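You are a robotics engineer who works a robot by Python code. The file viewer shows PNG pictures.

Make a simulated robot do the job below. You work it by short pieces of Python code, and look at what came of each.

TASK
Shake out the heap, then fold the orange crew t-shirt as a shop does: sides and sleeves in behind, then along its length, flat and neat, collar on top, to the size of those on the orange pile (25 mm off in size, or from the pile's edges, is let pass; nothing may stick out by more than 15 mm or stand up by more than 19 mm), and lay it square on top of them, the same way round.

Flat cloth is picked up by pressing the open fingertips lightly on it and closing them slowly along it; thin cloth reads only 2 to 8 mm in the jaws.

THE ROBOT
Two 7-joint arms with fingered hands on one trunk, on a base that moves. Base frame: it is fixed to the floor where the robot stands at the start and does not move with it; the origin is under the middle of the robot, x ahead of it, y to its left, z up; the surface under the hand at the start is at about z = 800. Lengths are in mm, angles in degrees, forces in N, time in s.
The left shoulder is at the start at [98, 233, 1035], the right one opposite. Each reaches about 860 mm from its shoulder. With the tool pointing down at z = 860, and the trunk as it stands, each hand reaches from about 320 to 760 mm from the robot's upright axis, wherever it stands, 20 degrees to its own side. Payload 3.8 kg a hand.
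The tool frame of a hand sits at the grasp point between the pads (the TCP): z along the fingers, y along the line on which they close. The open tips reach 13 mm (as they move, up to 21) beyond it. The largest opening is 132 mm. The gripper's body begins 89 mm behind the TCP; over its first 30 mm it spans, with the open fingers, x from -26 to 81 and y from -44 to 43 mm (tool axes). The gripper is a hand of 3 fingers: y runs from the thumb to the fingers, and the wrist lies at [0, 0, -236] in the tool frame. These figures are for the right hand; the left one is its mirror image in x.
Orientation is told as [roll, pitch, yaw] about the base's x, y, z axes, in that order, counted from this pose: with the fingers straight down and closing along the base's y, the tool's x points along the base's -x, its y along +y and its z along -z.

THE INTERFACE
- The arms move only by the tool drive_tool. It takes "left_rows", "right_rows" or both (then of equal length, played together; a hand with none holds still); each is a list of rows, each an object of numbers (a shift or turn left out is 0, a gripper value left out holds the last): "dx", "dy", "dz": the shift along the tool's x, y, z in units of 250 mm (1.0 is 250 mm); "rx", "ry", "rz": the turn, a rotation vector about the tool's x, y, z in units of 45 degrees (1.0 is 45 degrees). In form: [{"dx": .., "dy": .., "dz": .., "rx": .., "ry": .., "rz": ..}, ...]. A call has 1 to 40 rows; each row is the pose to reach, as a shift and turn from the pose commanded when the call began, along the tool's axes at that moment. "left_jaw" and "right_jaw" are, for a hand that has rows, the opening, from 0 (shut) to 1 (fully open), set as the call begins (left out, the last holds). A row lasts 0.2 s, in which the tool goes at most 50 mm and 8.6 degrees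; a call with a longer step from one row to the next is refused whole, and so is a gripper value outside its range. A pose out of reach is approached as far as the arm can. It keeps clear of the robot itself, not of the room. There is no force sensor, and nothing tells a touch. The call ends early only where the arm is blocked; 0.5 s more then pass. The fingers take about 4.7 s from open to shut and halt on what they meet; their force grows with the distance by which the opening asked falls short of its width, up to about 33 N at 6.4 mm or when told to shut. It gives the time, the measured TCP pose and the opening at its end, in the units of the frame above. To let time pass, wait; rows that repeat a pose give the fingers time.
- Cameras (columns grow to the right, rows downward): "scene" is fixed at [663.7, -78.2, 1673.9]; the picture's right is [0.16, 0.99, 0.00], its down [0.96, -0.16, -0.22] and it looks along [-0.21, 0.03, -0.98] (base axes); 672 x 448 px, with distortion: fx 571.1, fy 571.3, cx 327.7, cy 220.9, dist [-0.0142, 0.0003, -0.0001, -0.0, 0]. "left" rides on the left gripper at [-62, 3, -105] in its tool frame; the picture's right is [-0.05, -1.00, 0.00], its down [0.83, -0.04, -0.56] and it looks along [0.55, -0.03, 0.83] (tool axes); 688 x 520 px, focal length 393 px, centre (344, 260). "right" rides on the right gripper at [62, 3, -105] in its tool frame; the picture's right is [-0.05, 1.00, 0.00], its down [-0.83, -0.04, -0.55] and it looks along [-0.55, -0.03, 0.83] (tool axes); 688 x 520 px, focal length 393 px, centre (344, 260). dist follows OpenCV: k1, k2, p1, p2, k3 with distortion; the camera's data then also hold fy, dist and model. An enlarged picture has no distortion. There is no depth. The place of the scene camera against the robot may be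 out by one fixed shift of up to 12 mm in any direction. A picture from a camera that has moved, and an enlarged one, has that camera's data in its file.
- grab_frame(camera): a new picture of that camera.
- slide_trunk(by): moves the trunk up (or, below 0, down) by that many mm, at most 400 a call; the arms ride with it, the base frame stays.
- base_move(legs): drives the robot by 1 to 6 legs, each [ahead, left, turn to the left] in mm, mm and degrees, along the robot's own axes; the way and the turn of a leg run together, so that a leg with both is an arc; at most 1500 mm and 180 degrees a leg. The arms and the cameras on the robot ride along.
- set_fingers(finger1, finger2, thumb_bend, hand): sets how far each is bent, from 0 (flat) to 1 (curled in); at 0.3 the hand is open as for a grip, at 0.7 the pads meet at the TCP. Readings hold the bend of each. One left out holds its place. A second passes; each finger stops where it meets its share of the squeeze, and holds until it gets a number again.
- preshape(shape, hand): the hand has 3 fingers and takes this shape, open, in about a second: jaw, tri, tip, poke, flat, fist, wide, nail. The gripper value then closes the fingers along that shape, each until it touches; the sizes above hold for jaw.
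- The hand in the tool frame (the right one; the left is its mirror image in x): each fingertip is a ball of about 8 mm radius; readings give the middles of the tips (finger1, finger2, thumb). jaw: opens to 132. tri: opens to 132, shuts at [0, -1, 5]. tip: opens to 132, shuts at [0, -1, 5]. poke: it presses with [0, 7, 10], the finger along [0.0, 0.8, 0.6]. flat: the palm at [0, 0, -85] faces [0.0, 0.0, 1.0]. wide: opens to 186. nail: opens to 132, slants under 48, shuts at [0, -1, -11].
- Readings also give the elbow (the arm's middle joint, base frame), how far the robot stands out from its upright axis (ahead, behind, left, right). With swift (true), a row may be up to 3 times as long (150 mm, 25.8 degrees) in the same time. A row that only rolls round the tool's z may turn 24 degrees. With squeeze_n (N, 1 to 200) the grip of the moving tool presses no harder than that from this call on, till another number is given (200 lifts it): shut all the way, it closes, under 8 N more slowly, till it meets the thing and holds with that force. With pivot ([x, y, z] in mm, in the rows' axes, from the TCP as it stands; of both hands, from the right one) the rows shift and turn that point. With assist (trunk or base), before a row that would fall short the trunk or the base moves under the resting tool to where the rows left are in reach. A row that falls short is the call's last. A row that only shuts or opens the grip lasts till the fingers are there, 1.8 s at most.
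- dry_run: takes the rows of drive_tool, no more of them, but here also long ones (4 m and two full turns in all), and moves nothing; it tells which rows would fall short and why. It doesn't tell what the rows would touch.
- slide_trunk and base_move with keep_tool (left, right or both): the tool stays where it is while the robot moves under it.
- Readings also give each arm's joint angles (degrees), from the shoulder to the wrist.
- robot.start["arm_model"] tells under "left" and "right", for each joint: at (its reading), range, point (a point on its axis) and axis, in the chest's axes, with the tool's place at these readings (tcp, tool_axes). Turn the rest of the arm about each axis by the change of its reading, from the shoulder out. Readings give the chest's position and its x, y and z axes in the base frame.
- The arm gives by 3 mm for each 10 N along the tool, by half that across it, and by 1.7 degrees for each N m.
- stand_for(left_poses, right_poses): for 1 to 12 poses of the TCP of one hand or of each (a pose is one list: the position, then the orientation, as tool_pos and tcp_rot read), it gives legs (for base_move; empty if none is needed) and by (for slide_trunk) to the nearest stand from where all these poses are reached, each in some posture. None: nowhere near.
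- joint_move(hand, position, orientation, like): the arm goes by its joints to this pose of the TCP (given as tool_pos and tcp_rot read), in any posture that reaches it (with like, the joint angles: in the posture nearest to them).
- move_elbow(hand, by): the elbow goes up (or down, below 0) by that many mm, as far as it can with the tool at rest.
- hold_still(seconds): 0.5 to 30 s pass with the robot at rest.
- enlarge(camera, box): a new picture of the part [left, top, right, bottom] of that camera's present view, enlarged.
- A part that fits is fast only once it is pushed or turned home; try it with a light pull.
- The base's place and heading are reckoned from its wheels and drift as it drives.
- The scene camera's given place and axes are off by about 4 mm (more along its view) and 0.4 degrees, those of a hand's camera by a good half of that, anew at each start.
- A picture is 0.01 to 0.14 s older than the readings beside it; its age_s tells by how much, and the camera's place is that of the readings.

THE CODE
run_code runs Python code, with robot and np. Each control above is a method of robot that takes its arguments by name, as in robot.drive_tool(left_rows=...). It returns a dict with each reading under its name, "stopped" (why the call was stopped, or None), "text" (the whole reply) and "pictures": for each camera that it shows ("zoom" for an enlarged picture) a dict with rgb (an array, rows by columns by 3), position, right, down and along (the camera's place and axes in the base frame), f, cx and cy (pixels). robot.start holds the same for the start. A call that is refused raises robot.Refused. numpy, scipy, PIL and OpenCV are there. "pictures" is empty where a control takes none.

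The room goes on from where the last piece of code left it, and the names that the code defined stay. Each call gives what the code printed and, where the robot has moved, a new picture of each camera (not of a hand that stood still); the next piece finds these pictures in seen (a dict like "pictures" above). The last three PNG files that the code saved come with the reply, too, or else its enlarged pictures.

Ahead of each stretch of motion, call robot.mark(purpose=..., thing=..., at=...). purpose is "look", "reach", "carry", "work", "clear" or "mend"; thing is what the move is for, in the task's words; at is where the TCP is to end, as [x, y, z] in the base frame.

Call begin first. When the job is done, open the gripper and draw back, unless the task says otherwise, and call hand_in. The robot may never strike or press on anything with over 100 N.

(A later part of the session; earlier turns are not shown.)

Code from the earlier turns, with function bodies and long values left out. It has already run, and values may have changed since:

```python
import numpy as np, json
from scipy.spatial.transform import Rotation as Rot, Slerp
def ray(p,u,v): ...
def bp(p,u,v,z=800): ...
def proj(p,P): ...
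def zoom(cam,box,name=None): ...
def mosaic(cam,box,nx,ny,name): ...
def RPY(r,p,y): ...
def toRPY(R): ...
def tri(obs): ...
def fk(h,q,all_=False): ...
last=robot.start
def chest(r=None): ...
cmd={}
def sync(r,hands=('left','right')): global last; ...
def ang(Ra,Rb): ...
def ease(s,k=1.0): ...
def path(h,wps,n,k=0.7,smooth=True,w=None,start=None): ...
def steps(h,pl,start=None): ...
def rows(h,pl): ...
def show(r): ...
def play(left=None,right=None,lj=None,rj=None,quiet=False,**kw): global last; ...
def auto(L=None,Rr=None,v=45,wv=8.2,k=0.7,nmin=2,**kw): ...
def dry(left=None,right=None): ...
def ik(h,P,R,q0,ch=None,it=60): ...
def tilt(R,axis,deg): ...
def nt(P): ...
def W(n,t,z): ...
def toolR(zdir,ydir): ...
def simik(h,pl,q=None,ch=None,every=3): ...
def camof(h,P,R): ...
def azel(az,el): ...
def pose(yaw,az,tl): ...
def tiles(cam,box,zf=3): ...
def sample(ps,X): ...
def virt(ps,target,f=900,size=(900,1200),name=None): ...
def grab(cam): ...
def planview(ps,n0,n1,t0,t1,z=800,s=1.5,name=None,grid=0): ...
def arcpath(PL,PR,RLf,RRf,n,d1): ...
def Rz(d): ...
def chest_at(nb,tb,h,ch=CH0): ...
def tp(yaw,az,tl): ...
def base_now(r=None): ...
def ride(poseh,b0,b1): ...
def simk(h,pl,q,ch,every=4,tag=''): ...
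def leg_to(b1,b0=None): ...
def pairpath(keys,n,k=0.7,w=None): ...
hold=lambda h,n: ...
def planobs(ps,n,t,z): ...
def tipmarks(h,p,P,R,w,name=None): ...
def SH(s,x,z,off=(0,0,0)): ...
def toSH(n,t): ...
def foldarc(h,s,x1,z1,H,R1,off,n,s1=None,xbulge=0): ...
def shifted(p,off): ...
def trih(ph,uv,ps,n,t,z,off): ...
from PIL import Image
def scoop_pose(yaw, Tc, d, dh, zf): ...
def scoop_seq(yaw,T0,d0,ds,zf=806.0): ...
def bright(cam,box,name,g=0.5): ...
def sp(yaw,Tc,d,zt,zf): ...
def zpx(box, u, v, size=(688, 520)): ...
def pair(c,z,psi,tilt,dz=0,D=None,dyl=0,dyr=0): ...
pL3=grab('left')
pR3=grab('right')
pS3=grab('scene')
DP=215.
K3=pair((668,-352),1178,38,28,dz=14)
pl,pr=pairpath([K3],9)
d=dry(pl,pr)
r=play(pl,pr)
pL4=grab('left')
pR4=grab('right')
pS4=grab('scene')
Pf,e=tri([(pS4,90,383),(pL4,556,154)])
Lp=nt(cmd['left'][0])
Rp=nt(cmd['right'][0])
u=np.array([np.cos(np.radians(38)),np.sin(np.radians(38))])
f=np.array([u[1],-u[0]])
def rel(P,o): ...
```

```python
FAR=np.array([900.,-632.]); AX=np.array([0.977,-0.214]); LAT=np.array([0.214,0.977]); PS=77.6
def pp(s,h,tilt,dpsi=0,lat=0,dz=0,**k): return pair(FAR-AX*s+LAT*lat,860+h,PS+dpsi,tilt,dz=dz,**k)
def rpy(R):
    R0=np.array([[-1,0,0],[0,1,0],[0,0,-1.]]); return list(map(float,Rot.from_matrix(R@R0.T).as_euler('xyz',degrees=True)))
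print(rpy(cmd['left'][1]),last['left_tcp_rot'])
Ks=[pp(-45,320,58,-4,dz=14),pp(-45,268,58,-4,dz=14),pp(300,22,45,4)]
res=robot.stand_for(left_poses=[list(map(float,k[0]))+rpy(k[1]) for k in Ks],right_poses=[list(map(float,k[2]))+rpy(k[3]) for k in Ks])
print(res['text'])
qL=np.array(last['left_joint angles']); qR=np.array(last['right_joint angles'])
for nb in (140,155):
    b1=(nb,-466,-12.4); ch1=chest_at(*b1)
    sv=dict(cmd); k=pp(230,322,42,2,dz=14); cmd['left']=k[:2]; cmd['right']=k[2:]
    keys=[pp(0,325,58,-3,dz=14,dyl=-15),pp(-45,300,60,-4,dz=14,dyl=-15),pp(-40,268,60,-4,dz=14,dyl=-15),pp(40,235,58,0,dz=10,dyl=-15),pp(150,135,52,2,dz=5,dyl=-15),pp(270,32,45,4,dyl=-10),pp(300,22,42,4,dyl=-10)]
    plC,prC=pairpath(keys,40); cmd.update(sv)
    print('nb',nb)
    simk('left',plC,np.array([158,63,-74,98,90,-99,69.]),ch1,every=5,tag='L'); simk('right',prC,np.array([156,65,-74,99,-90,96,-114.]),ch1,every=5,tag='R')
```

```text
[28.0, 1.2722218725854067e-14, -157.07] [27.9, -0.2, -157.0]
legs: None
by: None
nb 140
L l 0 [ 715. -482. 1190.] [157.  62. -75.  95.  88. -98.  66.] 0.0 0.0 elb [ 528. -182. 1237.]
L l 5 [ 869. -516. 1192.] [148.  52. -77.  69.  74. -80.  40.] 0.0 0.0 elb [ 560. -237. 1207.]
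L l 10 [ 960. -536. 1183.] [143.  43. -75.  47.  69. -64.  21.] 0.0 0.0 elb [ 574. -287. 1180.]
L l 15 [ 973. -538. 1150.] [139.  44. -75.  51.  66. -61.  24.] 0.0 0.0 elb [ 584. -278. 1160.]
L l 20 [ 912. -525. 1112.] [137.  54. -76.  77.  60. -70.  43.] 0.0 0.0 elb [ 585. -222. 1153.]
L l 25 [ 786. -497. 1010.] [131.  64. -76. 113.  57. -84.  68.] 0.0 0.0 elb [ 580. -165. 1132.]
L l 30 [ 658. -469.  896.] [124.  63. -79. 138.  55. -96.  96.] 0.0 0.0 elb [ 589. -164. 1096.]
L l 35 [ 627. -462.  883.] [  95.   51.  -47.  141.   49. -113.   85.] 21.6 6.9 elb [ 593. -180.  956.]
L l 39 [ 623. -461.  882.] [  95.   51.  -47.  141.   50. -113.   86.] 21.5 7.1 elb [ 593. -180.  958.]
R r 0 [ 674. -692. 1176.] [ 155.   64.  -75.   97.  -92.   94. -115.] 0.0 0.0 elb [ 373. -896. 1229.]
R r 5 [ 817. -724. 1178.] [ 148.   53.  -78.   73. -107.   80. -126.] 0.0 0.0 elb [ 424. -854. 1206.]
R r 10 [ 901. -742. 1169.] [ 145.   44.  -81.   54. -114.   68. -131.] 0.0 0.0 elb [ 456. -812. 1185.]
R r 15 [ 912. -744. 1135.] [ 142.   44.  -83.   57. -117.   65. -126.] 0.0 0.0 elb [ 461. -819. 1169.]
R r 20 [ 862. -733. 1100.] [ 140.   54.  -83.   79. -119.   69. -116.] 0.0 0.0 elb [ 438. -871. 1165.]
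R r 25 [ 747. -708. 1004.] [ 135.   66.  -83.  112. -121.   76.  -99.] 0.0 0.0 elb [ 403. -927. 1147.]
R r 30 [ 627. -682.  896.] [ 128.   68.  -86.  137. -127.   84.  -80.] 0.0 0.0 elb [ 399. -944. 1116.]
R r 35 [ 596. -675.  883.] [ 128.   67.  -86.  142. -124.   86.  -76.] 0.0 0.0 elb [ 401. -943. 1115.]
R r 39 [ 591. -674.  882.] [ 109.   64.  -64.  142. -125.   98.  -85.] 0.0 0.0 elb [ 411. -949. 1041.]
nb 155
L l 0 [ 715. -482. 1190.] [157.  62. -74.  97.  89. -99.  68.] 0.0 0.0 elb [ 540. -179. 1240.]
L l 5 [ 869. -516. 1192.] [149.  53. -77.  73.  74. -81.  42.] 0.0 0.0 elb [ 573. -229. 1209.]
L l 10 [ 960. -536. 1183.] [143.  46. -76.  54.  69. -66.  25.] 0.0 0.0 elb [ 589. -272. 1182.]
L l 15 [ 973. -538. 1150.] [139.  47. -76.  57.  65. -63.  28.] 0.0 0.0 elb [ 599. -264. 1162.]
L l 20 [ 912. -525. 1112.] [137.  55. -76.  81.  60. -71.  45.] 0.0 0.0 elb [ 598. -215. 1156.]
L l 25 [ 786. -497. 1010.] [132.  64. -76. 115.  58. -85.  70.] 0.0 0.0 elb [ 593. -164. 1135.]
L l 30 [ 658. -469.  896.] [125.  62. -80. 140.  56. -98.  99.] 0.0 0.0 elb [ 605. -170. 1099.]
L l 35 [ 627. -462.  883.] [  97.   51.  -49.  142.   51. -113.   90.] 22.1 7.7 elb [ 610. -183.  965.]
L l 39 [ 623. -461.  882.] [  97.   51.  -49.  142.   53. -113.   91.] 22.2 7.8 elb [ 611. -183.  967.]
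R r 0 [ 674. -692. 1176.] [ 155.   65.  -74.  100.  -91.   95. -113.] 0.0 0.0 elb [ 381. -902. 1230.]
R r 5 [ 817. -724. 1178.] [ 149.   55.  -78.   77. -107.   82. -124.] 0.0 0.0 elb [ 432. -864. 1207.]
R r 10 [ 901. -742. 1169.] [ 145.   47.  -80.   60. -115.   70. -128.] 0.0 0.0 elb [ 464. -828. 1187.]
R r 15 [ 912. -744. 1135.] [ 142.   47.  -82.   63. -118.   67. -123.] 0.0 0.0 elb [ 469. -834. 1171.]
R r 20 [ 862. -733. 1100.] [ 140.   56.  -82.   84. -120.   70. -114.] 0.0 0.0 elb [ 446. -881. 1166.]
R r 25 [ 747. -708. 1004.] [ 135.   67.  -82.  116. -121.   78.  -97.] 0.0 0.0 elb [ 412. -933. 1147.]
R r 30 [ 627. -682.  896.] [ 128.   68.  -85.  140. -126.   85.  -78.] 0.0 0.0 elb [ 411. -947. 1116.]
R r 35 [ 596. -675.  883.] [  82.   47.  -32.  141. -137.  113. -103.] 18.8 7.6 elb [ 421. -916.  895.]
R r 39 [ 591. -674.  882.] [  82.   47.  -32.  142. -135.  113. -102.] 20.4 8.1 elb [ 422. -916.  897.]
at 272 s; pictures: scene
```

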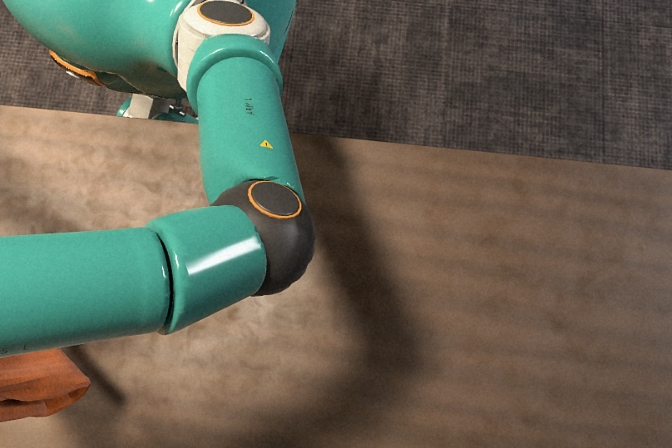

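```python
for nb,tb in ((108,-459),(92,-455)):
    b1=(nb,tb,-12.4); ch1=chest_at(*b1)
    sv=dict(cmd); k=pp(230,322,42,2,dz=14); cmd['left']=k[:2]; cmd['right']=k[2:]
    keys=[pp(10,322,60,-3,dz=14,dyl=-15),pp(-40,300,66,-4,dz=14,dyl=-15),pp(-38,268,66,-4,dz=14,dyl=-15),pp(40,235,60,0,dz=10,dyl=-15),pp(150,135,52,2,dz=5,dyl=-15),pp(270,32,45,4,dyl=-10),pp(300,22,42,4,dyl=-10),pp(335,30,36,4,dyl=-10)]
    plC,prC=pairpath(keys,40); cmd.update(sv)
    print('nb',nb)
    simk('left',plC,np.array([158,63,-74,98,90,-99,69.]),ch1,every=4,tag='L'); simk('right',prC,np.array([156,65,-74,99,-90,96,-114.]),ch1,every=4,tag='R')
```

```text
nb 108
L l 0 [ 716. -482. 1189.] [155.  60. -76.  89.  85. -95.  62.] 0.0 0.0 elb [ 504. -187. 1233.]
L l 4 [ 845. -510. 1189.] [148.  51. -77.  67.  74. -79.  40.] 0.0 0.0 elb [ 529. -236. 1206.]
L l 8 [ 939. -531. 1187.] [143.  42. -76.  45.  68. -61.  22.] 0.0 0.0 elb [ 543. -284. 1178.]
L l 12 [ 969. -538. 1162.] [139.  41. -76.  43.  64. -53.  23.] 0.0 0.0 elb [ 552. -291. 1155.]
L l 16 [ 962. -536. 1129.] [136.  44. -77.  52.  60. -54.  30.] 0.0 0.0 elb [ 558. -271. 1143.]
L l 20 [ 857. -513. 1080.] [135.  57. -77.  87.  57. -73.  51.] 0.0 0.0 elb [ 553. -199. 1145.]
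L l 24 [ 729. -485.  957.] [127.  64. -78. 119.  55. -85.  76.] 0.0 0.0 elb [ 552. -155. 1115.]
L l 28 [ 641. -465.  887.] [123.  63. -80. 135.  55. -93.  94.] 0.0 0.0 elb [ 557. -155. 1092.]
L l 32 [ 619. -461.  882.] [123.  63. -79. 137.  59. -94.  97.] 0.0 0.0 elb [ 557. -155. 1095.]
L l 36 [ 598. -456.  886.] [125.  63. -78. 139.  65. -95.  97.] 0.0 0.0 elb [ 555. -154. 1103.]
L l 39 [ 588. -454.  890.] [126.  64. -77. 139.  68. -95.  98.] 0.0 0.0 elb [ 553. -154. 1109.]
R r 0 [ 676. -693. 1175.] [ 153.   61.  -76.   91.  -95.   92. -119.] 0.0 0.0 elb [ 353. -881. 1224.]
R r 4 [ 794. -718. 1175.] [ 148.   52.  -79.   70. -107.   79. -128.] 0.0 0.0 elb [ 395. -844. 1204.]
R r 8 [ 881. -737. 1173.] [ 144.   43.  -81.   52. -116.   65. -130.] 0.0 0.0 elb [ 427. -802. 1182.]
R r 12 [ 909. -743. 1148.] [ 141.   41.  -84.   50. -121.   58. -126.] 0.0 0.0 elb [ 438. -797. 1163.]
R r 16 [ 902. -742. 1115.] [ 139.   44.  -85.   58. -123.   58. -121.] 0.0 0.0 elb [ 435. -816. 1154.]
R r 20 [ 813. -723. 1071.] [ 138.   57.  -85.   87. -120.   68. -112.] 0.0 0.0 elb [ 397. -881. 1159.]
R r 24 [ 693. -697.  954.] [ 132.   66.  -86.  118. -124.   75.  -94.] 0.0 0.0 elb [ 371. -927. 1133.]
R r 28 [ 609. -678.  887.] [ 128.   68.  -87.  134. -126.   80.  -83.] 0.0 0.0 elb [ 368. -937. 1115.]
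R r 32 [ 587. -673.  882.] [ 128.   68.  -87.  136. -122.   82.  -81.] 0.0 0.0 elb [ 367. -937. 1116.]
R r 36 [ 567. -669.  886.] [ 129.   68.  -85.  138. -116.   83.  -81.] 0.0 0.0 elb [ 365. -937. 1123.]
R r 39 [ 557. -667.  890.] [ 130.   68.  -84.  138. -113.   83.  -82.] 0.0 0.0 elb [ 363. -937. 1127.]
nb 92
L l 0 [ 716. -482. 1189.] [154.  58. -76.  85.  84. -94.  59.] 0.0 0.0 elb [ 491. -191. 1230.]
L l 4 [ 845. -510. 1189.] [148.  49. -78.  61.  74. -78.  37.] 0.0 0.0 elb [ 515. -246. 1204.]
L l 8 [ 939. -531. 1187.] [143.  37. -76.  35.  70. -59.  16.] 0.0 0.0 elb [ 524. -308. 1175.]
L l 12 [ 969. -538. 1162.] [139.  35. -75.  31.  67. -50.  15.] 0.0 0.0 elb [ 531. -319. 1153.]
L l 16 [ 962. -536. 1129.] [136.  40. -77.  43.  63. -52.  25.] 0.0 0.0 elb [ 541. -290. 1140.]
L l 20 [ 857. -513. 1080.] [135.  55. -78.  82.  58. -70.  49.] 0.0 0.0 elb [ 539. -205. 1145.]
L l 24 [ 729. -485.  957.] [128.  63. -79. 115.  55. -83.  74.] 0.0 0.0 elb [ 537. -155. 1114.]
L l 28 [ 641. -465.  887.] [123.  63. -81. 132.  54. -91.  92.] 0.0 0.0 elb [ 541. -151. 1092.]
L l 32 [ 619. -461.  882.] [123.  63. -80. 134.  58. -92.  94.] 0.0 0.0 elb [ 541. -151. 1094.]
L l 36 [ 598. -456.  886.] [125.  63. -78. 136.  64. -93.  95.] 0.0 0.0 elb [ 538. -149. 1102.]
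L l 39 [ 588. -454.  890.] [126.  64. -78. 136.  67. -93.  95.] 0.0 0.0 elb [ 537. -148. 1108.]
R r 0 [ 676. -693. 1175.] [ 152.   60.  -76.   87.  -96.   91. -122.] 0.0 0.0 elb [ 343. -872. 1222.]
R r 4 [ 794. -718. 1175.] [ 147.   50.  -79.   65. -107.   78. -131.] 0.0 0.0 elb [ 386. -830. 1202.]
R r 8 [ 881. -737. 1173.] [ 144.   39.  -81.   44. -115.   63. -135.] 0.0 0.0 elb [ 419. -779. 1178.]
R r 12 [ 909. -743. 1148.] [ 141.   37.  -84.   41. -119.   55. -131.] 0.0 0.0 elb [ 429. -772. 1159.]
R r 16 [ 902. -742. 1115.] [ 139.   41.  -86.   50. -121.   56. -125.] 0.0 0.0 elb [ 426. -795. 1151.]
R r 20 [ 813. -723. 1071.] [ 139.   56.  -86.   82. -119.   65. -114.] 0.0 0.0 elb [ 387. -869. 1158.]
R r 24 [ 693. -697.  954.] [ 132.   65.  -87.  114. -123.   73.  -96.] 0.0 0.0 elb [ 358. -919. 1134.]
R r 28 [ 609. -678.  887.] [ 128.   67.  -88.  131. -126.   78.  -85.] 0.0 0.0 elb [ 353. -932. 1115.]
R r 32 [ 587. -673.  882.] [ 128.   68.  -88.  133. -122.   80.  -84.] 0.0 0.0 elb [ 351. -933. 1117.]
R r 36 [ 567. -669.  886.] [ 130.   68.  -86.  135. -116.   81.  -84.] 0.0 0.0 elb [ 348. -933. 1123.]
R r 39 [ 557. -667.  890.] [ 130.   68.  -85.  135. -113.   82.  -84.] 0.0 0.0 elb [ 347. -933. 1127.]
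at 272 s; pictures: none, as the robot has not moved
```

```python
for uv in [(640,380),(560,190),(600,300)]: print(nt(bp(pR4,*uv,0)).round(0), nt(bp(pR4,*uv,750)).round(0))
K4=pair((655,-462),1196,66,42,dz=14,dyl=-15)
pl,pr=pairpath([K4],10)
d=dry(pl,pr); print(d['text'][:25],steps('left',pl),steps('right',pr))
b1=(100,-457,-12.4); b0=base_now(); tgt=ride(pl[-1],b0,b1)
robot.mark(purpose='carry',thing='folded orange t-shirt',at=list(map(float,tgt[0])))
r=play(pl,pr,quiet=True); print(r['left_fingertips'],r['right_fingertips'],r['stopped'])
pL5=grab('left'); pR5=grab('right')
leg=leg_to(b1); print(leg)
r=robot.base_move(legs=[leg]); sync(r); show(r); print(base_now(), r['left_fingertips'],r['right_fingertips'])
Image.fromarray(np.hstack([pL5['rgb'],pR5['rgb']])).save('a.png')
```

```text
[  171. -6674.     0.] [  427. -2922.   750.]
[ 1078. -2495.     0.] [  797. -1220.   750.]
[  708. -3959.     0.] [  646. -1816.   750.]
every row is in reach
left fingertips at the last pose, as now bent (base frame): [[576.0, -546.0, 1200.0], [590.0, -525.0, 1200.0], [580.0, -530.0, 1195.0]]
right fingertips at the last pose, as now bent (base frame): [[461.0, -697.0, 1193.0], [445.0, -715.0, 1192.0], [442.0, -696.0, 1184.0]]
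every row is in reach
lef (np.float64(13.11712773453937), np.float64(3.013418435289824)) (np.float64(19.775307560863578), np.float64(4.173968085742843))
[[-12.2, 4.9, 4.2], [13.0, -2.6, 3.4], [0.6, -6.8, 4.2]] [[11.5, 11.1, 4.0], [-11.8, 10.5, 3.6], [-0.1, -5.6, 1.2]] None
[21.171951089277382, -231.6291960337452, 12.329999999999997]
t 278.1 stopped None
  left [514.6, -626.0, 1202.6] [40.8, 10.1, -128.6] w 0.0 q [158.7, 62.6, -73.4, 93.6, 90.4, -100.1, 50.0]
  right [417.4, -817.2, 1188.8] [41.8, 0.0, -117.0] w 7.7 q [156.8, 62.1, -72.8, 95.3, -90.4, 98.3, -114.4]
(np.float64(102.09996528585258), np.float64(-458.4196735401173), np.float64(-12.73)) [[-12.2, 4.9, 4.2], [13.0, -2.6, 3.4], [0.6, -6.8, 4.2]] [[12.1, 10.4, 4.0], [-11.8, 10.5, 3.6], [-0.1, -5.6, 1.2]]
at 278 s; pictures: scene, right, left, a.png
```

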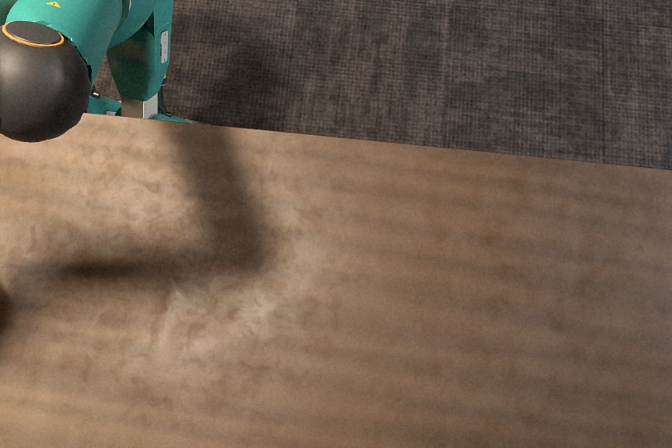

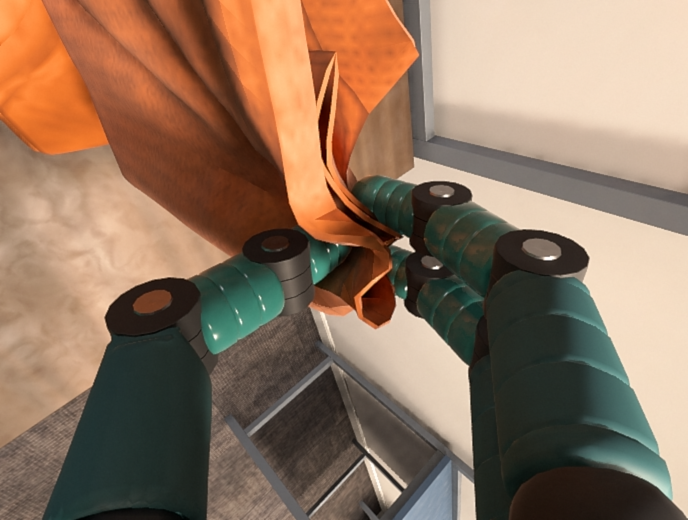

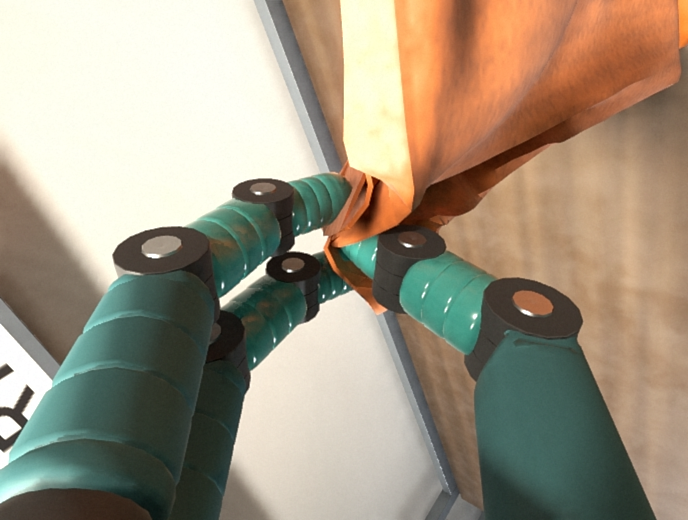

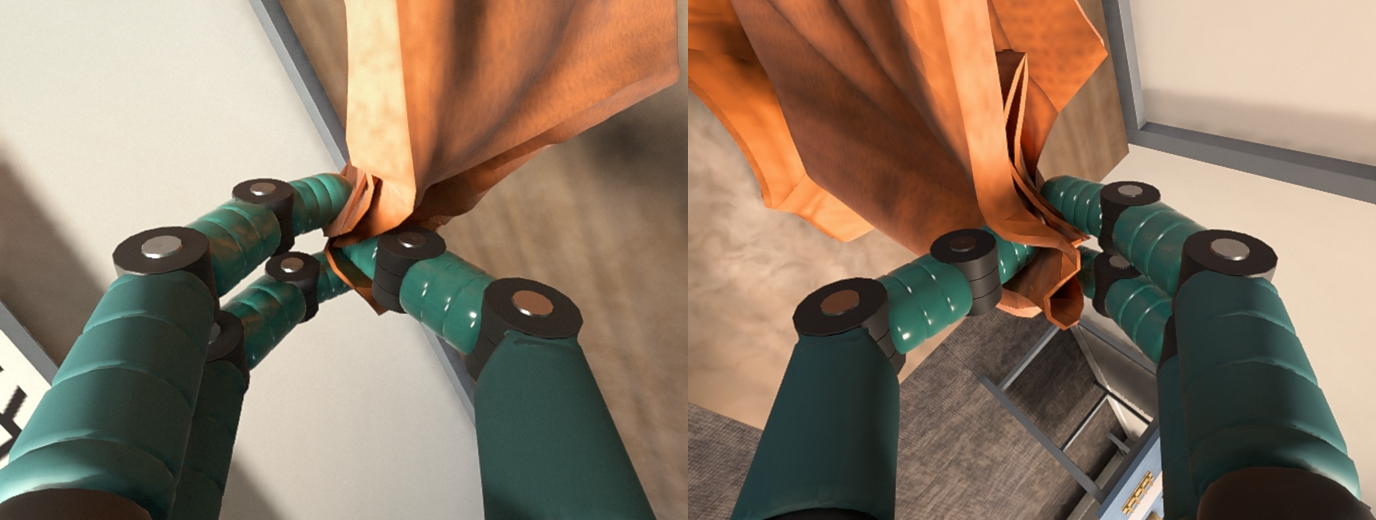

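```python
pL6=grab('left'); pR6=grab('right')
zR=zoom('right',[0,60,200,220],'zr.png'); zL=zoom('left',[488,0,688,160],'zl.png')
planview([zR],500,700,-760,-560,z=858,s=4,name='pv.png',grid=20)
Lp=nt(cmd['left'][0]); Rp=nt(cmd['right'][0]); print(Lp,Rp)
u=LAT; f=AX
for z in (885,905,925): print(z,rel(bp(pL6,680,80,z),Lp), rel(bp(pR6,123,175,z),Rp))
print('pile corner',nt(bp(pR6,107,145,858)).round(0),'tip',nt(bp(pR6,38,152,858)).round(0), 'before', nt(bp(pR5,156,240,858)).round(0), nt(bp(pR5,78,205,858)).round(0))
```

```text
[ 659.7 -470.7 1202.6] [ 615.5 -680.6 1188.8]
885 [  40.  -43. -318.] [ -59.    3. -304.]
905 [  35.  -44. -298.] [ -53.   -0. -284.]
925 [  30.  -46. -278.] [ -47.   -4. -264.]
pile corner [ 612. -719.  858.] tip [ 563. -701.  858.] before [ 568. -698.  858.] [ 545. -621.  858.]
at 279 s; pictures: zr.png, zl.png, pv.png
```

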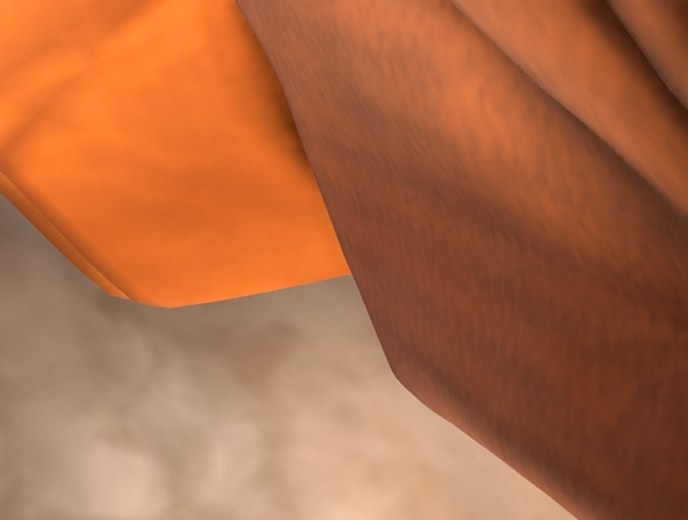

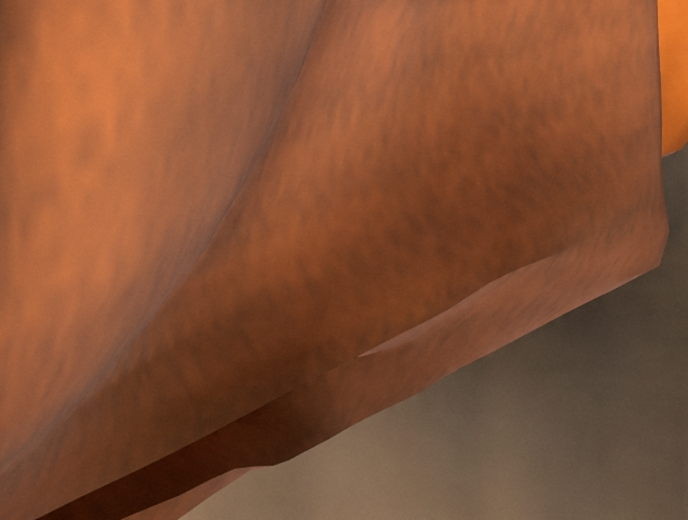

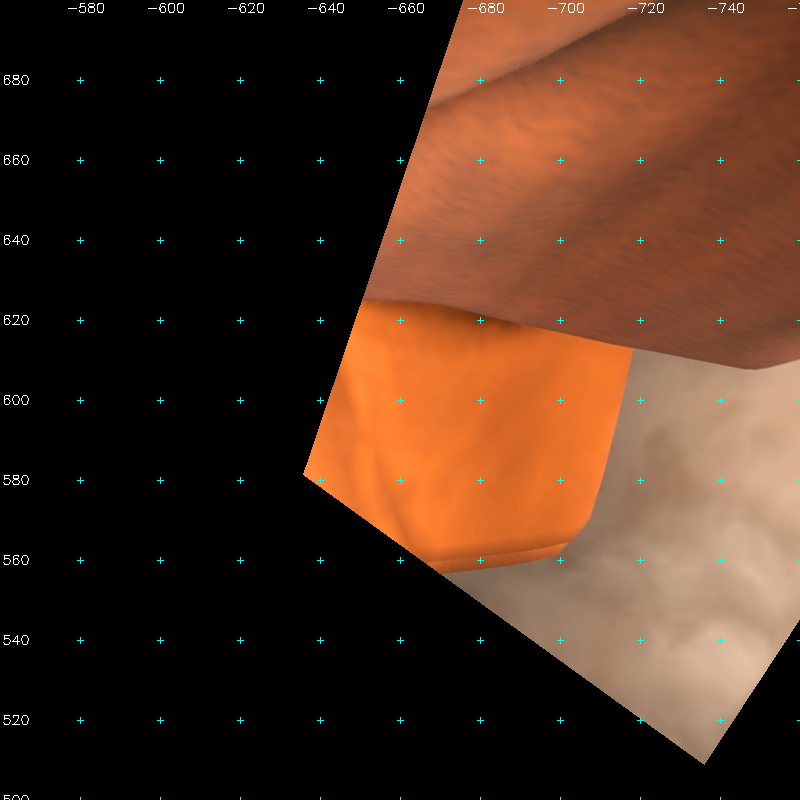

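```python
q=nt(bp(zL,668,155,858)); print('left edge',q.round(0),q[:2]@LAT)
def pair(c,z,psi,tilt,dz=0,D=None,dyl=0,dyr=0,dtl=0):
    D=D or DP
    u=np.array([np.cos(np.radians(psi)),np.sin(np.radians(psi))]); hh=np.sqrt(D*D-dz*dz)/2
    L=np.array(c)+hh*u; Rr=np.array(c)-hh*u
    RL=tp(180+psi,psi-90,tilt+dtl)@Rot.from_euler('z',-dyl,degrees=True).as_matrix()
    RR=tp(180+psi,psi-90,tilt)@Rot.from_euler('z',-dyr,degrees=True).as_matrix()
    return (W(L[0],L[1],z+dz/2),RL,W(Rr[0],Rr[1],z-dz/2),RR)
k=pair((637.6,-575.6),1195.7,78,42,dz=14,dyl=-15); print(ang(k[1],cmd['left'][1]),ang(k[3],cmd['right'][1]))
keys=[pp(40,328,52,-2,dz=14,dyl=-15,dtl=4),pp(-32,312,55,-4,dz=14,dyl=-15,dtl=7)]
pl,pr=pairpath(keys,14)
d=dry(pl,pr); print(d['text'][:400],steps('left',pl),steps('right',pr))
simk('left',pl,np.array(last['left_joint angles']),chest_at(*base_now()),every=4,tag='L'); simk('right',pr,np.array(last['right_joint angles']),chest_at(*base_now()),every=4,tag='R')
```

```text
left edge [ 629. -439.  858.] -294.34253322695537
0.33760368663265744 0.21189618926394715
right hand would fall short: row 11, 12, 13, 14 (row 11: the arm is stretched; short by 10.0 mm and 0.0 degrees; the last pose is in reach with the trunk moved by 50.0 mm; with assist the robot looks for a place from which the rows are in reach)
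left fingertips at the last pose, as now bent (base frame): [[787.0, -781.0, 1178.0], [798.0, -758.0, 1178.0], [791.0, -766.0, 1171.0]]
right fingertips at the last pose, as now bent (base frame): [[691.0, -945.0, 1171.0], [678.0, -965.0, 1171.0], [675.0, -949.0, 1160.0]]
right hand would fall short: row 11, 12, 13, 14 (row 11: the arm is stretched; short by 10.0 mm and 0.0 degrees; the last pose is in reach with the trunk moved by 50.0 mm; with assist the robot looks for a place from which the rows are in reach)
left fingertips at the last pose, as now bent (base frame): [[787.0, -781.0, 1178.0], [798.0, -758.0, 1178.0], [791.0, -766.0, 1171.0]]
right fingertips a (np.float64(41.31701508075535), np.float64(2.752884532038546)) (np.float64(39.87816374698455), np.float64(2.0131414787698163))
L l 0 [ 679. -475. 1202.] [157.  62. -74.  92.  88. -98.  49.] 0.0 0.0 elb [ 490. -176. 1240.]
L l 4 [ 825. -506. 1199.] [149.  52. -76.  68.  75. -82.  33.] 0.0 0.0 elb [ 521. -230. 1211.]
L l 8 [ 928. -528. 1190.] [144.  41. -75.  41.  70. -65.  18.] 0.0 0.0 elb [ 534. -296. 1183.]
L l 12 [ 961. -536. 1180.] [142.  35. -73.  28.  70. -57.  11.] 0.0 0.0 elb [ 535. -327. 1169.]
L l 13 [ 962. -536. 1179.] [142.  35. -73.  30.  69. -57.  12.] 0.0 0.0 elb [ 536. -323. 1168.]
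R r 0 [ 634. -685. 1189.] [ 155.   62.  -73.   94.  -92.   97. -115.] 0.0 0.0 elb [ 337. -881. 1234.]
R r 4 [ 775. -715. 1185.] [ 149.   50.  -77.   67. -104.   83. -130.] 0.0 0.0 elb [ 388. -833. 1211.]
R r 8 [ 871. -735. 1176.] [ 147.   35.  -79.   34. -107.   70. -145.] 0.0 0.0 elb [ 428. -757. 1189.]
R r 12 [ 901. -742. 1166.] [ 147.   22.  -81.    8. -102.   63. -157.] 5.8 0.1 elb [ 439. -689. 1173.]
R r 13 [ 901. -742. 1165.] [ 146.   22.  -82.    8. -101.   63. -156.] 5.2 0.0 elb [ 440. -689. 1172.]
at 279 s; pictures: scene
```

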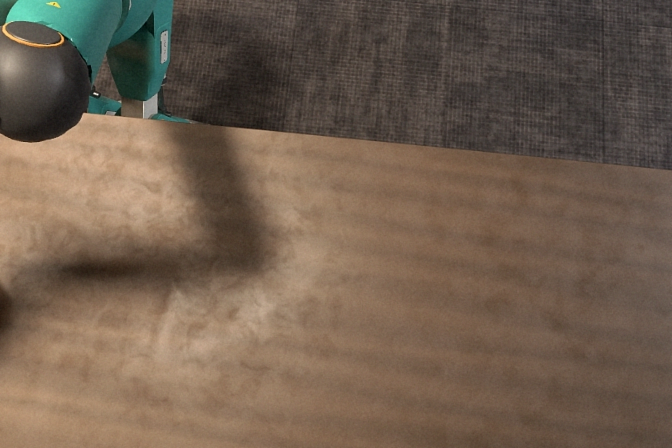

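```python
keys=[pp(70,330,51,-4,lat=-2,dz=14,dyl=-15,dtl=4),pp(-16,318,57,-8,lat=0,dz=14,dyl=-15,dtl=5)]
pl,pr=pairpath(keys,14)
d=dry(pl,pr); print(d['text'][:200],steps('left',pl),steps('right',pr))
if d['text'].startswith('every row'):
    robot.mark(purpose='carry',thing='folded orange t-shirt',at=list(map(float,pl[-1][0])))
    r=play(pl,pr); print(r['left_fingertips'],r['right_fingertips'])
    pL7=grab('left'); pR7=grab('right')
```

```text
every row is in reach
left fingertips at the last pose, as now bent (base frame): [[778.0, -777.0, 1184.0], [791.0, -755.0, 1184.0], [783.0, -763.0, 1177.0]]
right fingertips at the last pose, as now bent (base frame): [[671.0, -934.0, 1178.0], [657.0, -954.0, 1178.0], [655.0, -937.0, 1166.0]]
every row is in reach
left fingertips at the last pose, as now bent (base frame): [[778.0, -777.0, 1184.0], [791.0, -755.0, 1184.0], [783.0, -763.0, 1177.0]]
right fingertips at the last pose, as now  (np.float64(35.948135997268565), np.float64(2.6530058521368565)) (np.float64(33.08920155866907), np.float64(1.9617868956121145))
t 281.9 stopped None
  left [781.1, -764.4, 1185.3] [61.2, 13.2, -132.8] w 0.0 q [142.6, 38.3, -73.3, 32.5, 74.1, -56.3, 7.2]
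  right [656.8, -939.0, 1171.6] [57.0, 0.1, -125.5] w 7.7 q [146.7, 31.5, -81.1, 31.2, -112.0, 68.2, -138.2]
[[-12.2, 4.9, 4.2], [13.0, -2.6, 3.4], [0.6, -6.8, 4.2]] [[12.1, 10.4, 4.0], [-11.8, 10.5, 3.6], [-0.7, -5.3, 1.1]]
at 282 s; pictures: scene, right, left
```

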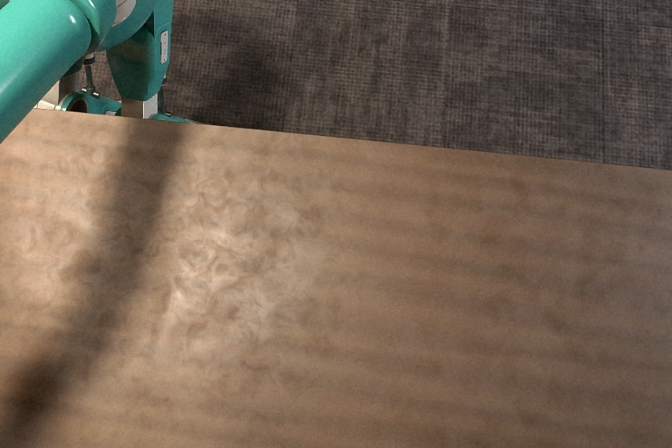

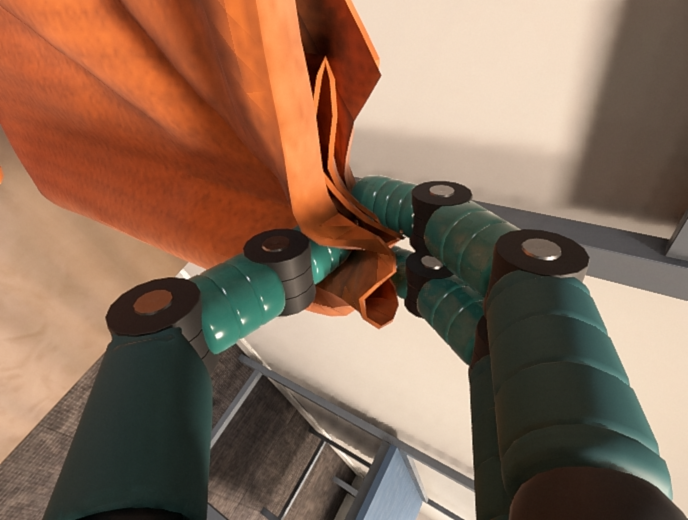

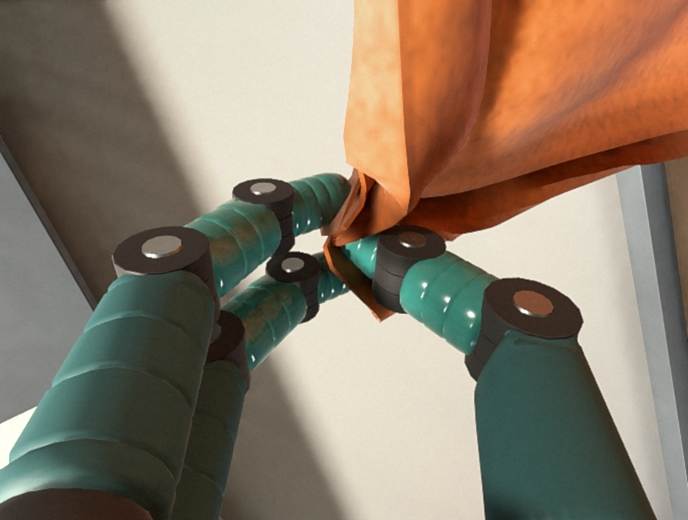

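```python
zR=zoom('right',[0,120,130,230],'zr.png')
def sl(P):
    q=nt(P); d=q[:2]-FAR; return np.array([-(d@AX),d@LAT,q[2]-860]).round(0)
print('hands',sl(cmd['left'][0]),sl(cmd['right'][0]))
for z in (870,885,900,915): print(z,sl(bp(pR7,46,198,z)))
for z in (850,858): print('pile',sl(bp(pR7,3,178,z)))
```

```text
hands [-31. 106. 325.] [  -1. -106.  311.]
870 [ -15. -166.   10.]
885 [ -11. -161.   25.]
900 [  -8. -155.   40.]
915 [  -4. -149.   55.]
pile [  -4. -146.  -10.]
pile [  -2. -143.   -2.]
at 283 s; pictures: zr.png
```

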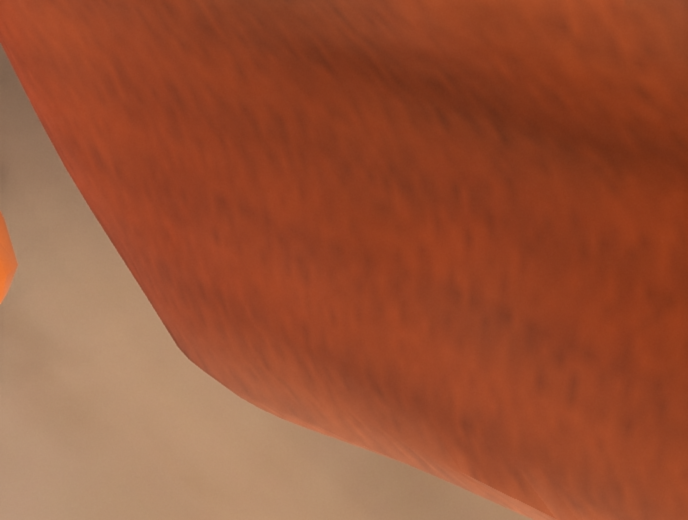

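```python
keys=[pp(-32,300,62,-11,lat=1,dz=14,dyl=-15,dtl=4),pp(-31,275,62,-11,lat=1,dz=14,dyl=-15,dtl=4),pp(20,257,60,-6,lat=0,dz=12,dyl=-15,dtl=2),
      pp(105,186,56,0,lat=-3,dz=8,dyl=-15),pp(195,104,52,3,lat=-7,dz=3,dyl=-15),pp(252,56,48,4,lat=-10,dyl=-15)]
pl,pr=pairpath(keys,28)
d=dry(pl,pr); print(d['text'][:200],steps('left',pl),steps('right',pr))
print([tuple(sl((a[0]+b[0])/2)[[0,2]]) for a,b in zip(pl,pr)])
if d['text'].startswith('every row'):
    robot.mark(purpose='carry',thing='folded orange t-shirt',at=list(map(float,pl[-1][0])))
    r=play(pl,pr); print(r['left_fingertips'],r['right_fingertips'])
    pL8=grab('left'); pR8=grab('right')
```

```text
every row is in reach
left fingertips at the last pose, as now bent (base frame): [[519.0, -652.0, 914.0], [526.0, -628.0, 914.0], [519.0, -636.0, 908.0]]
right fingertips at the last pose, as now bent (base frame): [[447.0, -828.0, 921.0], [438.0, -850.0, 921.0], [431.0, -835.0, 912.0]]
every row is in reach
left fingertips at the last pose, as now bent (base frame): [[519.0, -652.0, 914.0], [526.0, -628.0, 914.0], [519.0, -636.0, 908.0]]
right fingertips at the last pose, as now ben (np.float64(37.98907580853491), np.float64(2.4508634358196373)) (np.float64(32.67877229767387), np.float64(2.083016605804802))
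[(np.float64(-18.0), np.float64(317.0)), (np.float64(-21.0), np.float64(315.0)), (np.float64(-24.0), np.float64(313.0)), (np.float64(-27.0), np.float64(310.0)), (np.float64(-30.0), np.float64(307.0)), (np.float64(-32.0), np.float64(302.0)), (np.float64(-32.0), np.float64(298.0)), (np.float64(-32.0), np.float64(292.0)), (np.float64(-32.0), np.float64(285.0)), (np.float64(-31.0), np.float64(278.0)), (np.float64(-29.0), np.float64(272.0)), (np.float64(-18.0), np.float64(268.0)), (np.float64(0.0), np.float64(264.0)), (np.float64(20.0), np.float64(257.0)), (np.float64(41.0), np.float64(243.0)), (np.float64(66.0), np.float64(221.0)), (np.float64(92.0), np.float64(197.0)), (np.float64(117.0), np.float64(175.0)), (np.float64(142.0), np.float64(152.0)), (np.float64(167.0), np.float64(130.0)), (np.float64(187.0), np.float64(111.0)), (np.float64(203.0), np.float64(97.0)), (np.float64(217.0), np.float64(85.0)), (np.float64(228.0), np.float64(76.0)), (np.float64(237.0), np.float64(68.0)), (np.float64(244.0), np.float64(63.0)), (np.float64(249.0), np.float64(59.0)), (np.float64(252.0), np.float64(56.0))]
t 288.7 stopped None
  left [519.5, -638.6, 916.0] [47.0, 11.0, -123.4] w 0.0 q [131.3, 62.7, -86.0, 128.5, 55.4, -88.4, 87.7]
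  right [434.0, -835.8, 916.4] [48.1, -0.2, -113.4] w 7.7 q [131.3, 69.1, -88.3, 128.1, -126.1, 76.2, -88.0]
[[-12.2, 4.9, 4.2], [13.0, -2.6, 3.4], [0.6, -6.8, 4.2]] [[12.1, 10.4, 4.0], [-11.8, 10.5, 3.6], [-0.7, -5.3, 1.1]]
at 289 s; pictures: scene, right, left
```

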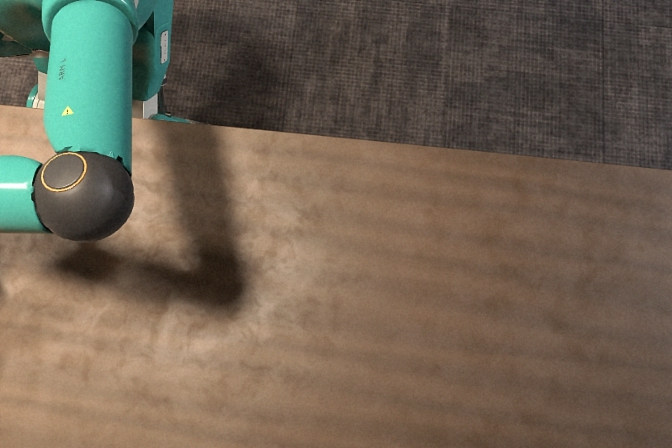

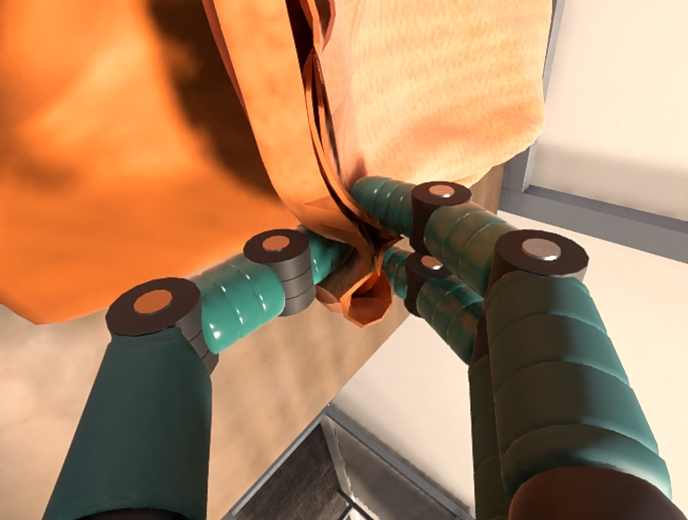

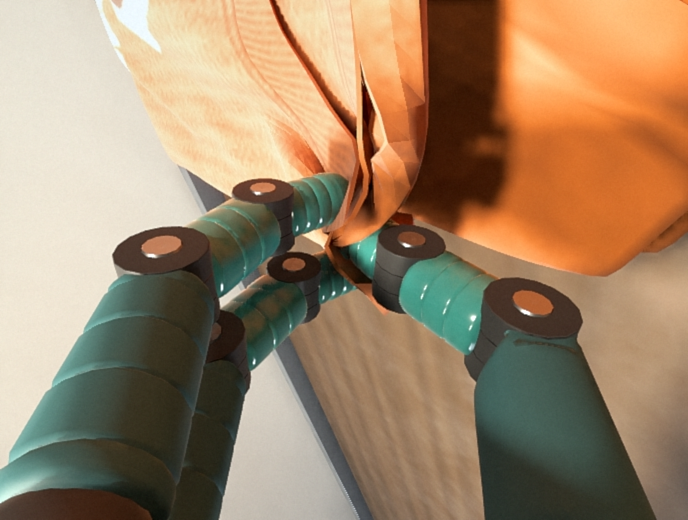

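```python
print('hands',sl(cmd['left'][0]),sl(cmd['right'][0]))
for z in (850,858): print(z,'pile R corner',sl(bp(pR8,38,324,z)),'R edge',sl(bp(pR8,105,310,z)),'L corner',sl(bp(pL8,603,277,z)),'L edge',sl(bp(pL8,450,240,z)))
for z in (860,870,880): print(z,'far R',sl(bp(pR8,541,135,z)),'R side',sl(bp(pR8,473,177,z)),'far L',sl(bp(pL8,176,163,z)),'far mid',sl(bp(pL8,105,0,z)),sl(bp(pR8,553,0,z)))
a=bright('left',[90,0,450,260],'zl.png',1.5); b=bright('right',[280,0,600,240],'zr.png',1.5)
c=bright('left',[290,130,470,330],'zl2.png',0.8)
```

```text
hands [259.  97.  56.] [ 245. -117.   56.]
850 pile R corner [ 317. -143.  -10.] R edge [ 299. -148.  -10.] L corner [314. 129. -10.] L edge [251. 138. -10.]
858 pile R corner [ 318. -138.   -2.] R edge [ 300. -143.   -2.] L corner [315. 123.  -2.] L edge [257. 132.  -2.]
860 far R [-129. -160.    0.] R side [  25. -166.    0.] far L [-78. 165.   0.] far mid [-76.  22.   0.] [-71. -43.   0.]
870 far R [ -94. -152.   10.] R side [  48. -158.   10.] far L [-42. 153.  10.] far mid [-40.  23.  10.] [-41. -44.  10.]
880 far R [ -59. -144.   20.] R side [  71. -150.   20.] far L [ -6. 142.  20.] far mid [-4. 23. 20.] [-10. -46.  20.]
at 289 s; pictures: zl.png, zr.png, zl2.png
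```

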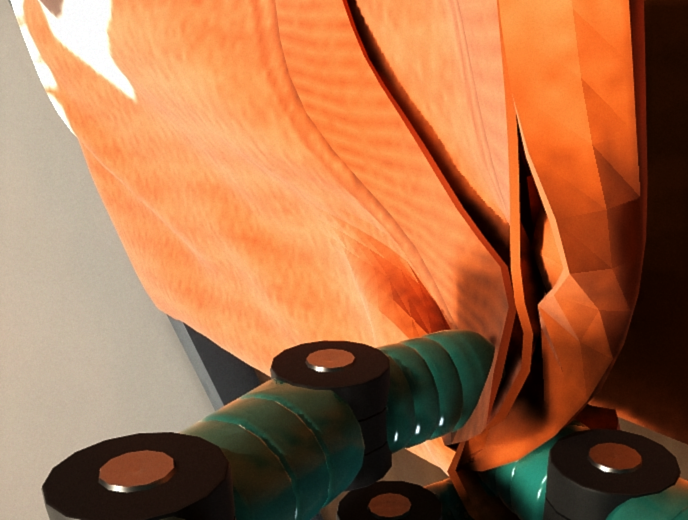

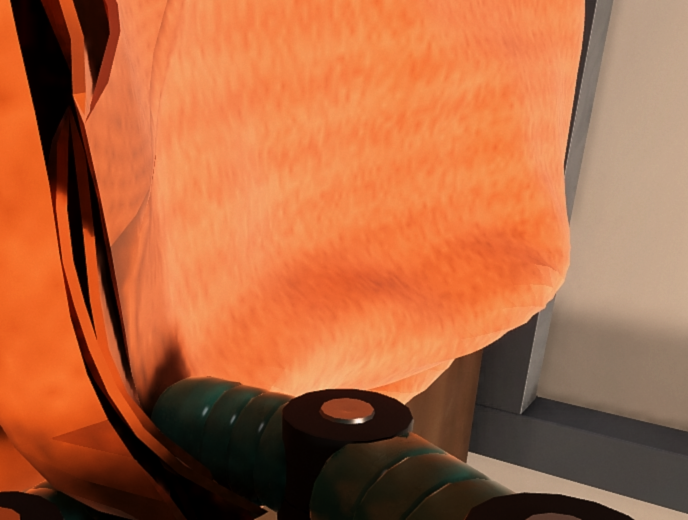

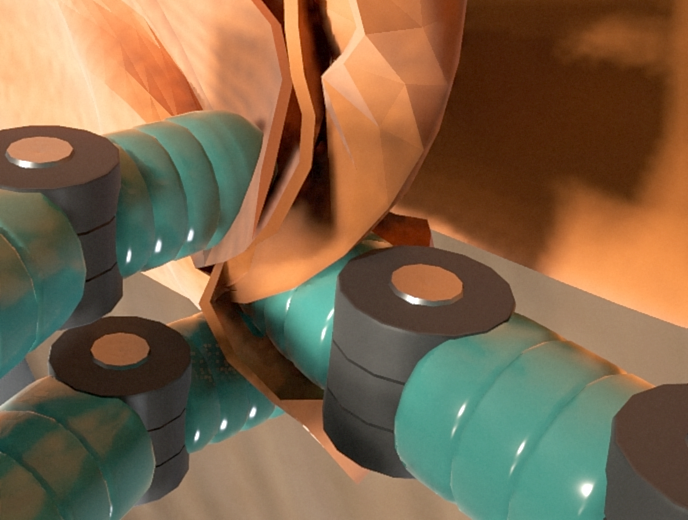

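```python
keys=[pp(272,39,48,3,lat=-10,dyl=-22),pp(286,28,47,2.5,lat=-10,dyl=-26)]
pl,pr=pairpath(keys,6)
d=dry(pl,pr); print(d['text'][:100],steps('left',pl),steps('right',pr))
if d['text'].startswith('every row'):
    robot.mark(purpose='carry',thing='folded orange t-shirt',at=list(map(float,pl[-1][0])))
    r=play(pl,pr); print(r['left_fingertips'],r['right_fingertips'])
    pL9=grab('left'); pR9=grab('right')
    print('hands',sl(cmd['left'][0]),sl(cmd['right'][0]))
```

```text
every row is in reach
left fingertips at the last pose, as now bent (base frame): [[489.0, -637.0, 884.0], [500.0, -614.0, 888.0], [492.0, -620.0, 881.0]]
right fingertips at the last pose, as now bent (base frame): [[415.0, -812.0, 893.0], [405.0, -834.0, 893.0], [399.0, -818.0, 884.0]]
every row is in reach
left fingertips at the last pose, as now bent (base frame): [[489.0, -637.0, 8 (np.float64(9.801137797282012), np.float64(3.3673736690730793)) (np.float64(10.855649096538523), np.float64(0.4886210213834005))
t 290.7 stopped None
  left [491.8, -624.2, 888.2] [43.9, 18.5, -133.4] w 0.0 q [130.0, 62.8, -88.8, 134.9, 53.0, -88.7, 81.9]
  right [400.8, -818.8, 887.9] [47.2, 0.2, -114.9] w 7.7 q [129.5, 68.1, -90.1, 135.3, -129.5, 80.6, -79.4]
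[[-12.2, 4.9, 4.2], [13.0, -2.6, 3.4], [0.6, -6.8, 4.2]] [[12.1, 10.4, 4.0], [-11.8, 10.5, 3.6], [-0.7, -5.3, 1.1]]
hands [291.  97.  28.] [ 281. -117.   28.]
at 291 s; pictures: scene, right, left
```

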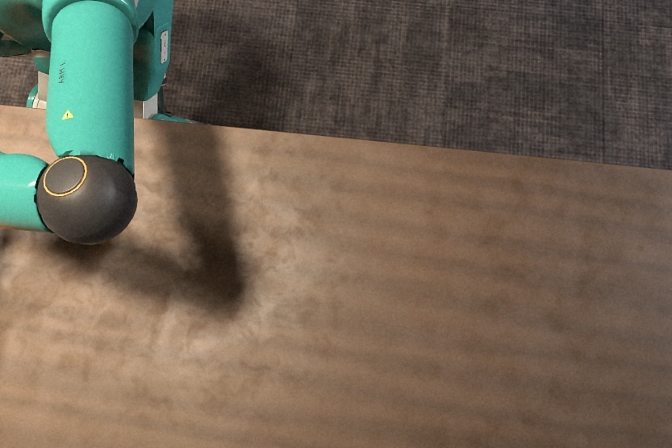

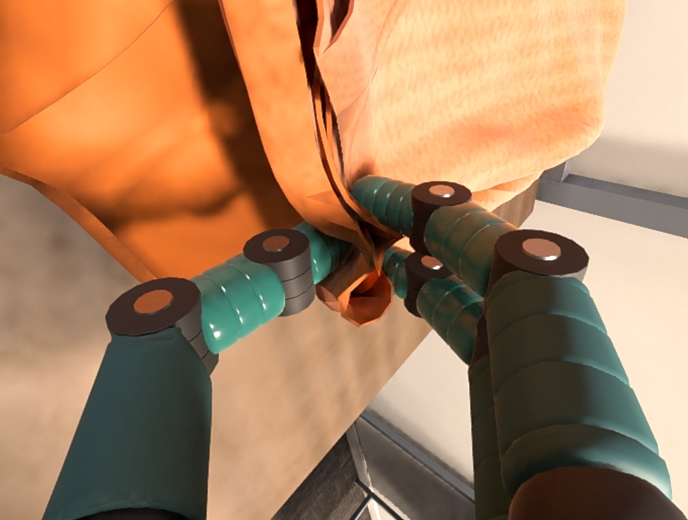

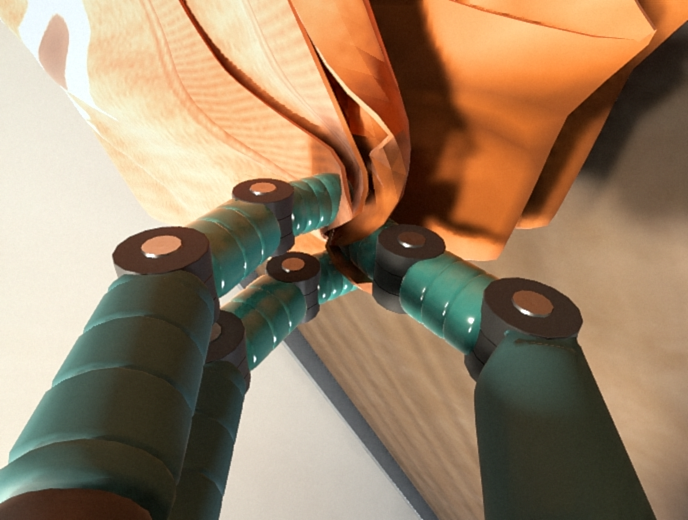

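```python
P,e=tri([(pL8,603,277),(pL9,500,260)]); print('pile L corner',sl(P),e)
for z in (858,862): print('L tip',sl(bp(pL9,655,29,z)),'R tip',sl(bp(pR9,0,134,z)))
for z in (865,872,880,888): print(z,'far R',sl(bp(pR9,602,130,z)),'far R mid',sl(bp(pR9,626,0,z)),'far L',sl(bp(pL9,152,218,z)),'far mid',sl(bp(pL9,30,52,z)))
P,e=tri([(pL8,160,53),(pL9,100,108)]); print('logo tip',sl(P),e)
for z in (872,880): print('logo',z,sl(bp(pL8,160,53,z)),sl(bp(pL9,112,118,z)))
a=bright('left',[0,0,340,260],'zl.png',2.0); b=bright('right',[340,0,660,240],'zr.png',2.0)
```

```text
pile L corner [313. 133. -15.] [0.21200503536267853, 0.21200503536284437]
L tip [358.  61.  -2.] R tip [347. -77.  -2.]
L tip [359.  60.   2.] R tip [348. -76.   2.]
865 far R [-163. -173.    5.] far R mid [-97. -52.   5.] far L [-173.  183.    5.] far mid [-144.  -21.    5.]
872 far R [-125. -164.   12.] far R mid [-64. -53.  12.] far L [-123.  170.   12.] far mid [-97. -16.  12.]
880 far R [ -82. -155.   20.] far R mid [-27. -53.  20.] far L [-65. 155.  20.] far mid [-42. -10.  20.]
888 far R [ -39. -146.   28.] far R mid [ 11. -54.  28.] far L [ -7. 139.  28.] far mid [13. -4. 28.]
logo tip [96. 47. 30.] [5.526501222789112, 5.5265012227888946]
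logo 872 [37. 57. 12.] [29. 52. 12.]
logo 880 [60. 55. 20.] [69. 51. 20.]
at 291 s; pictures: zl.png, zr.png
```

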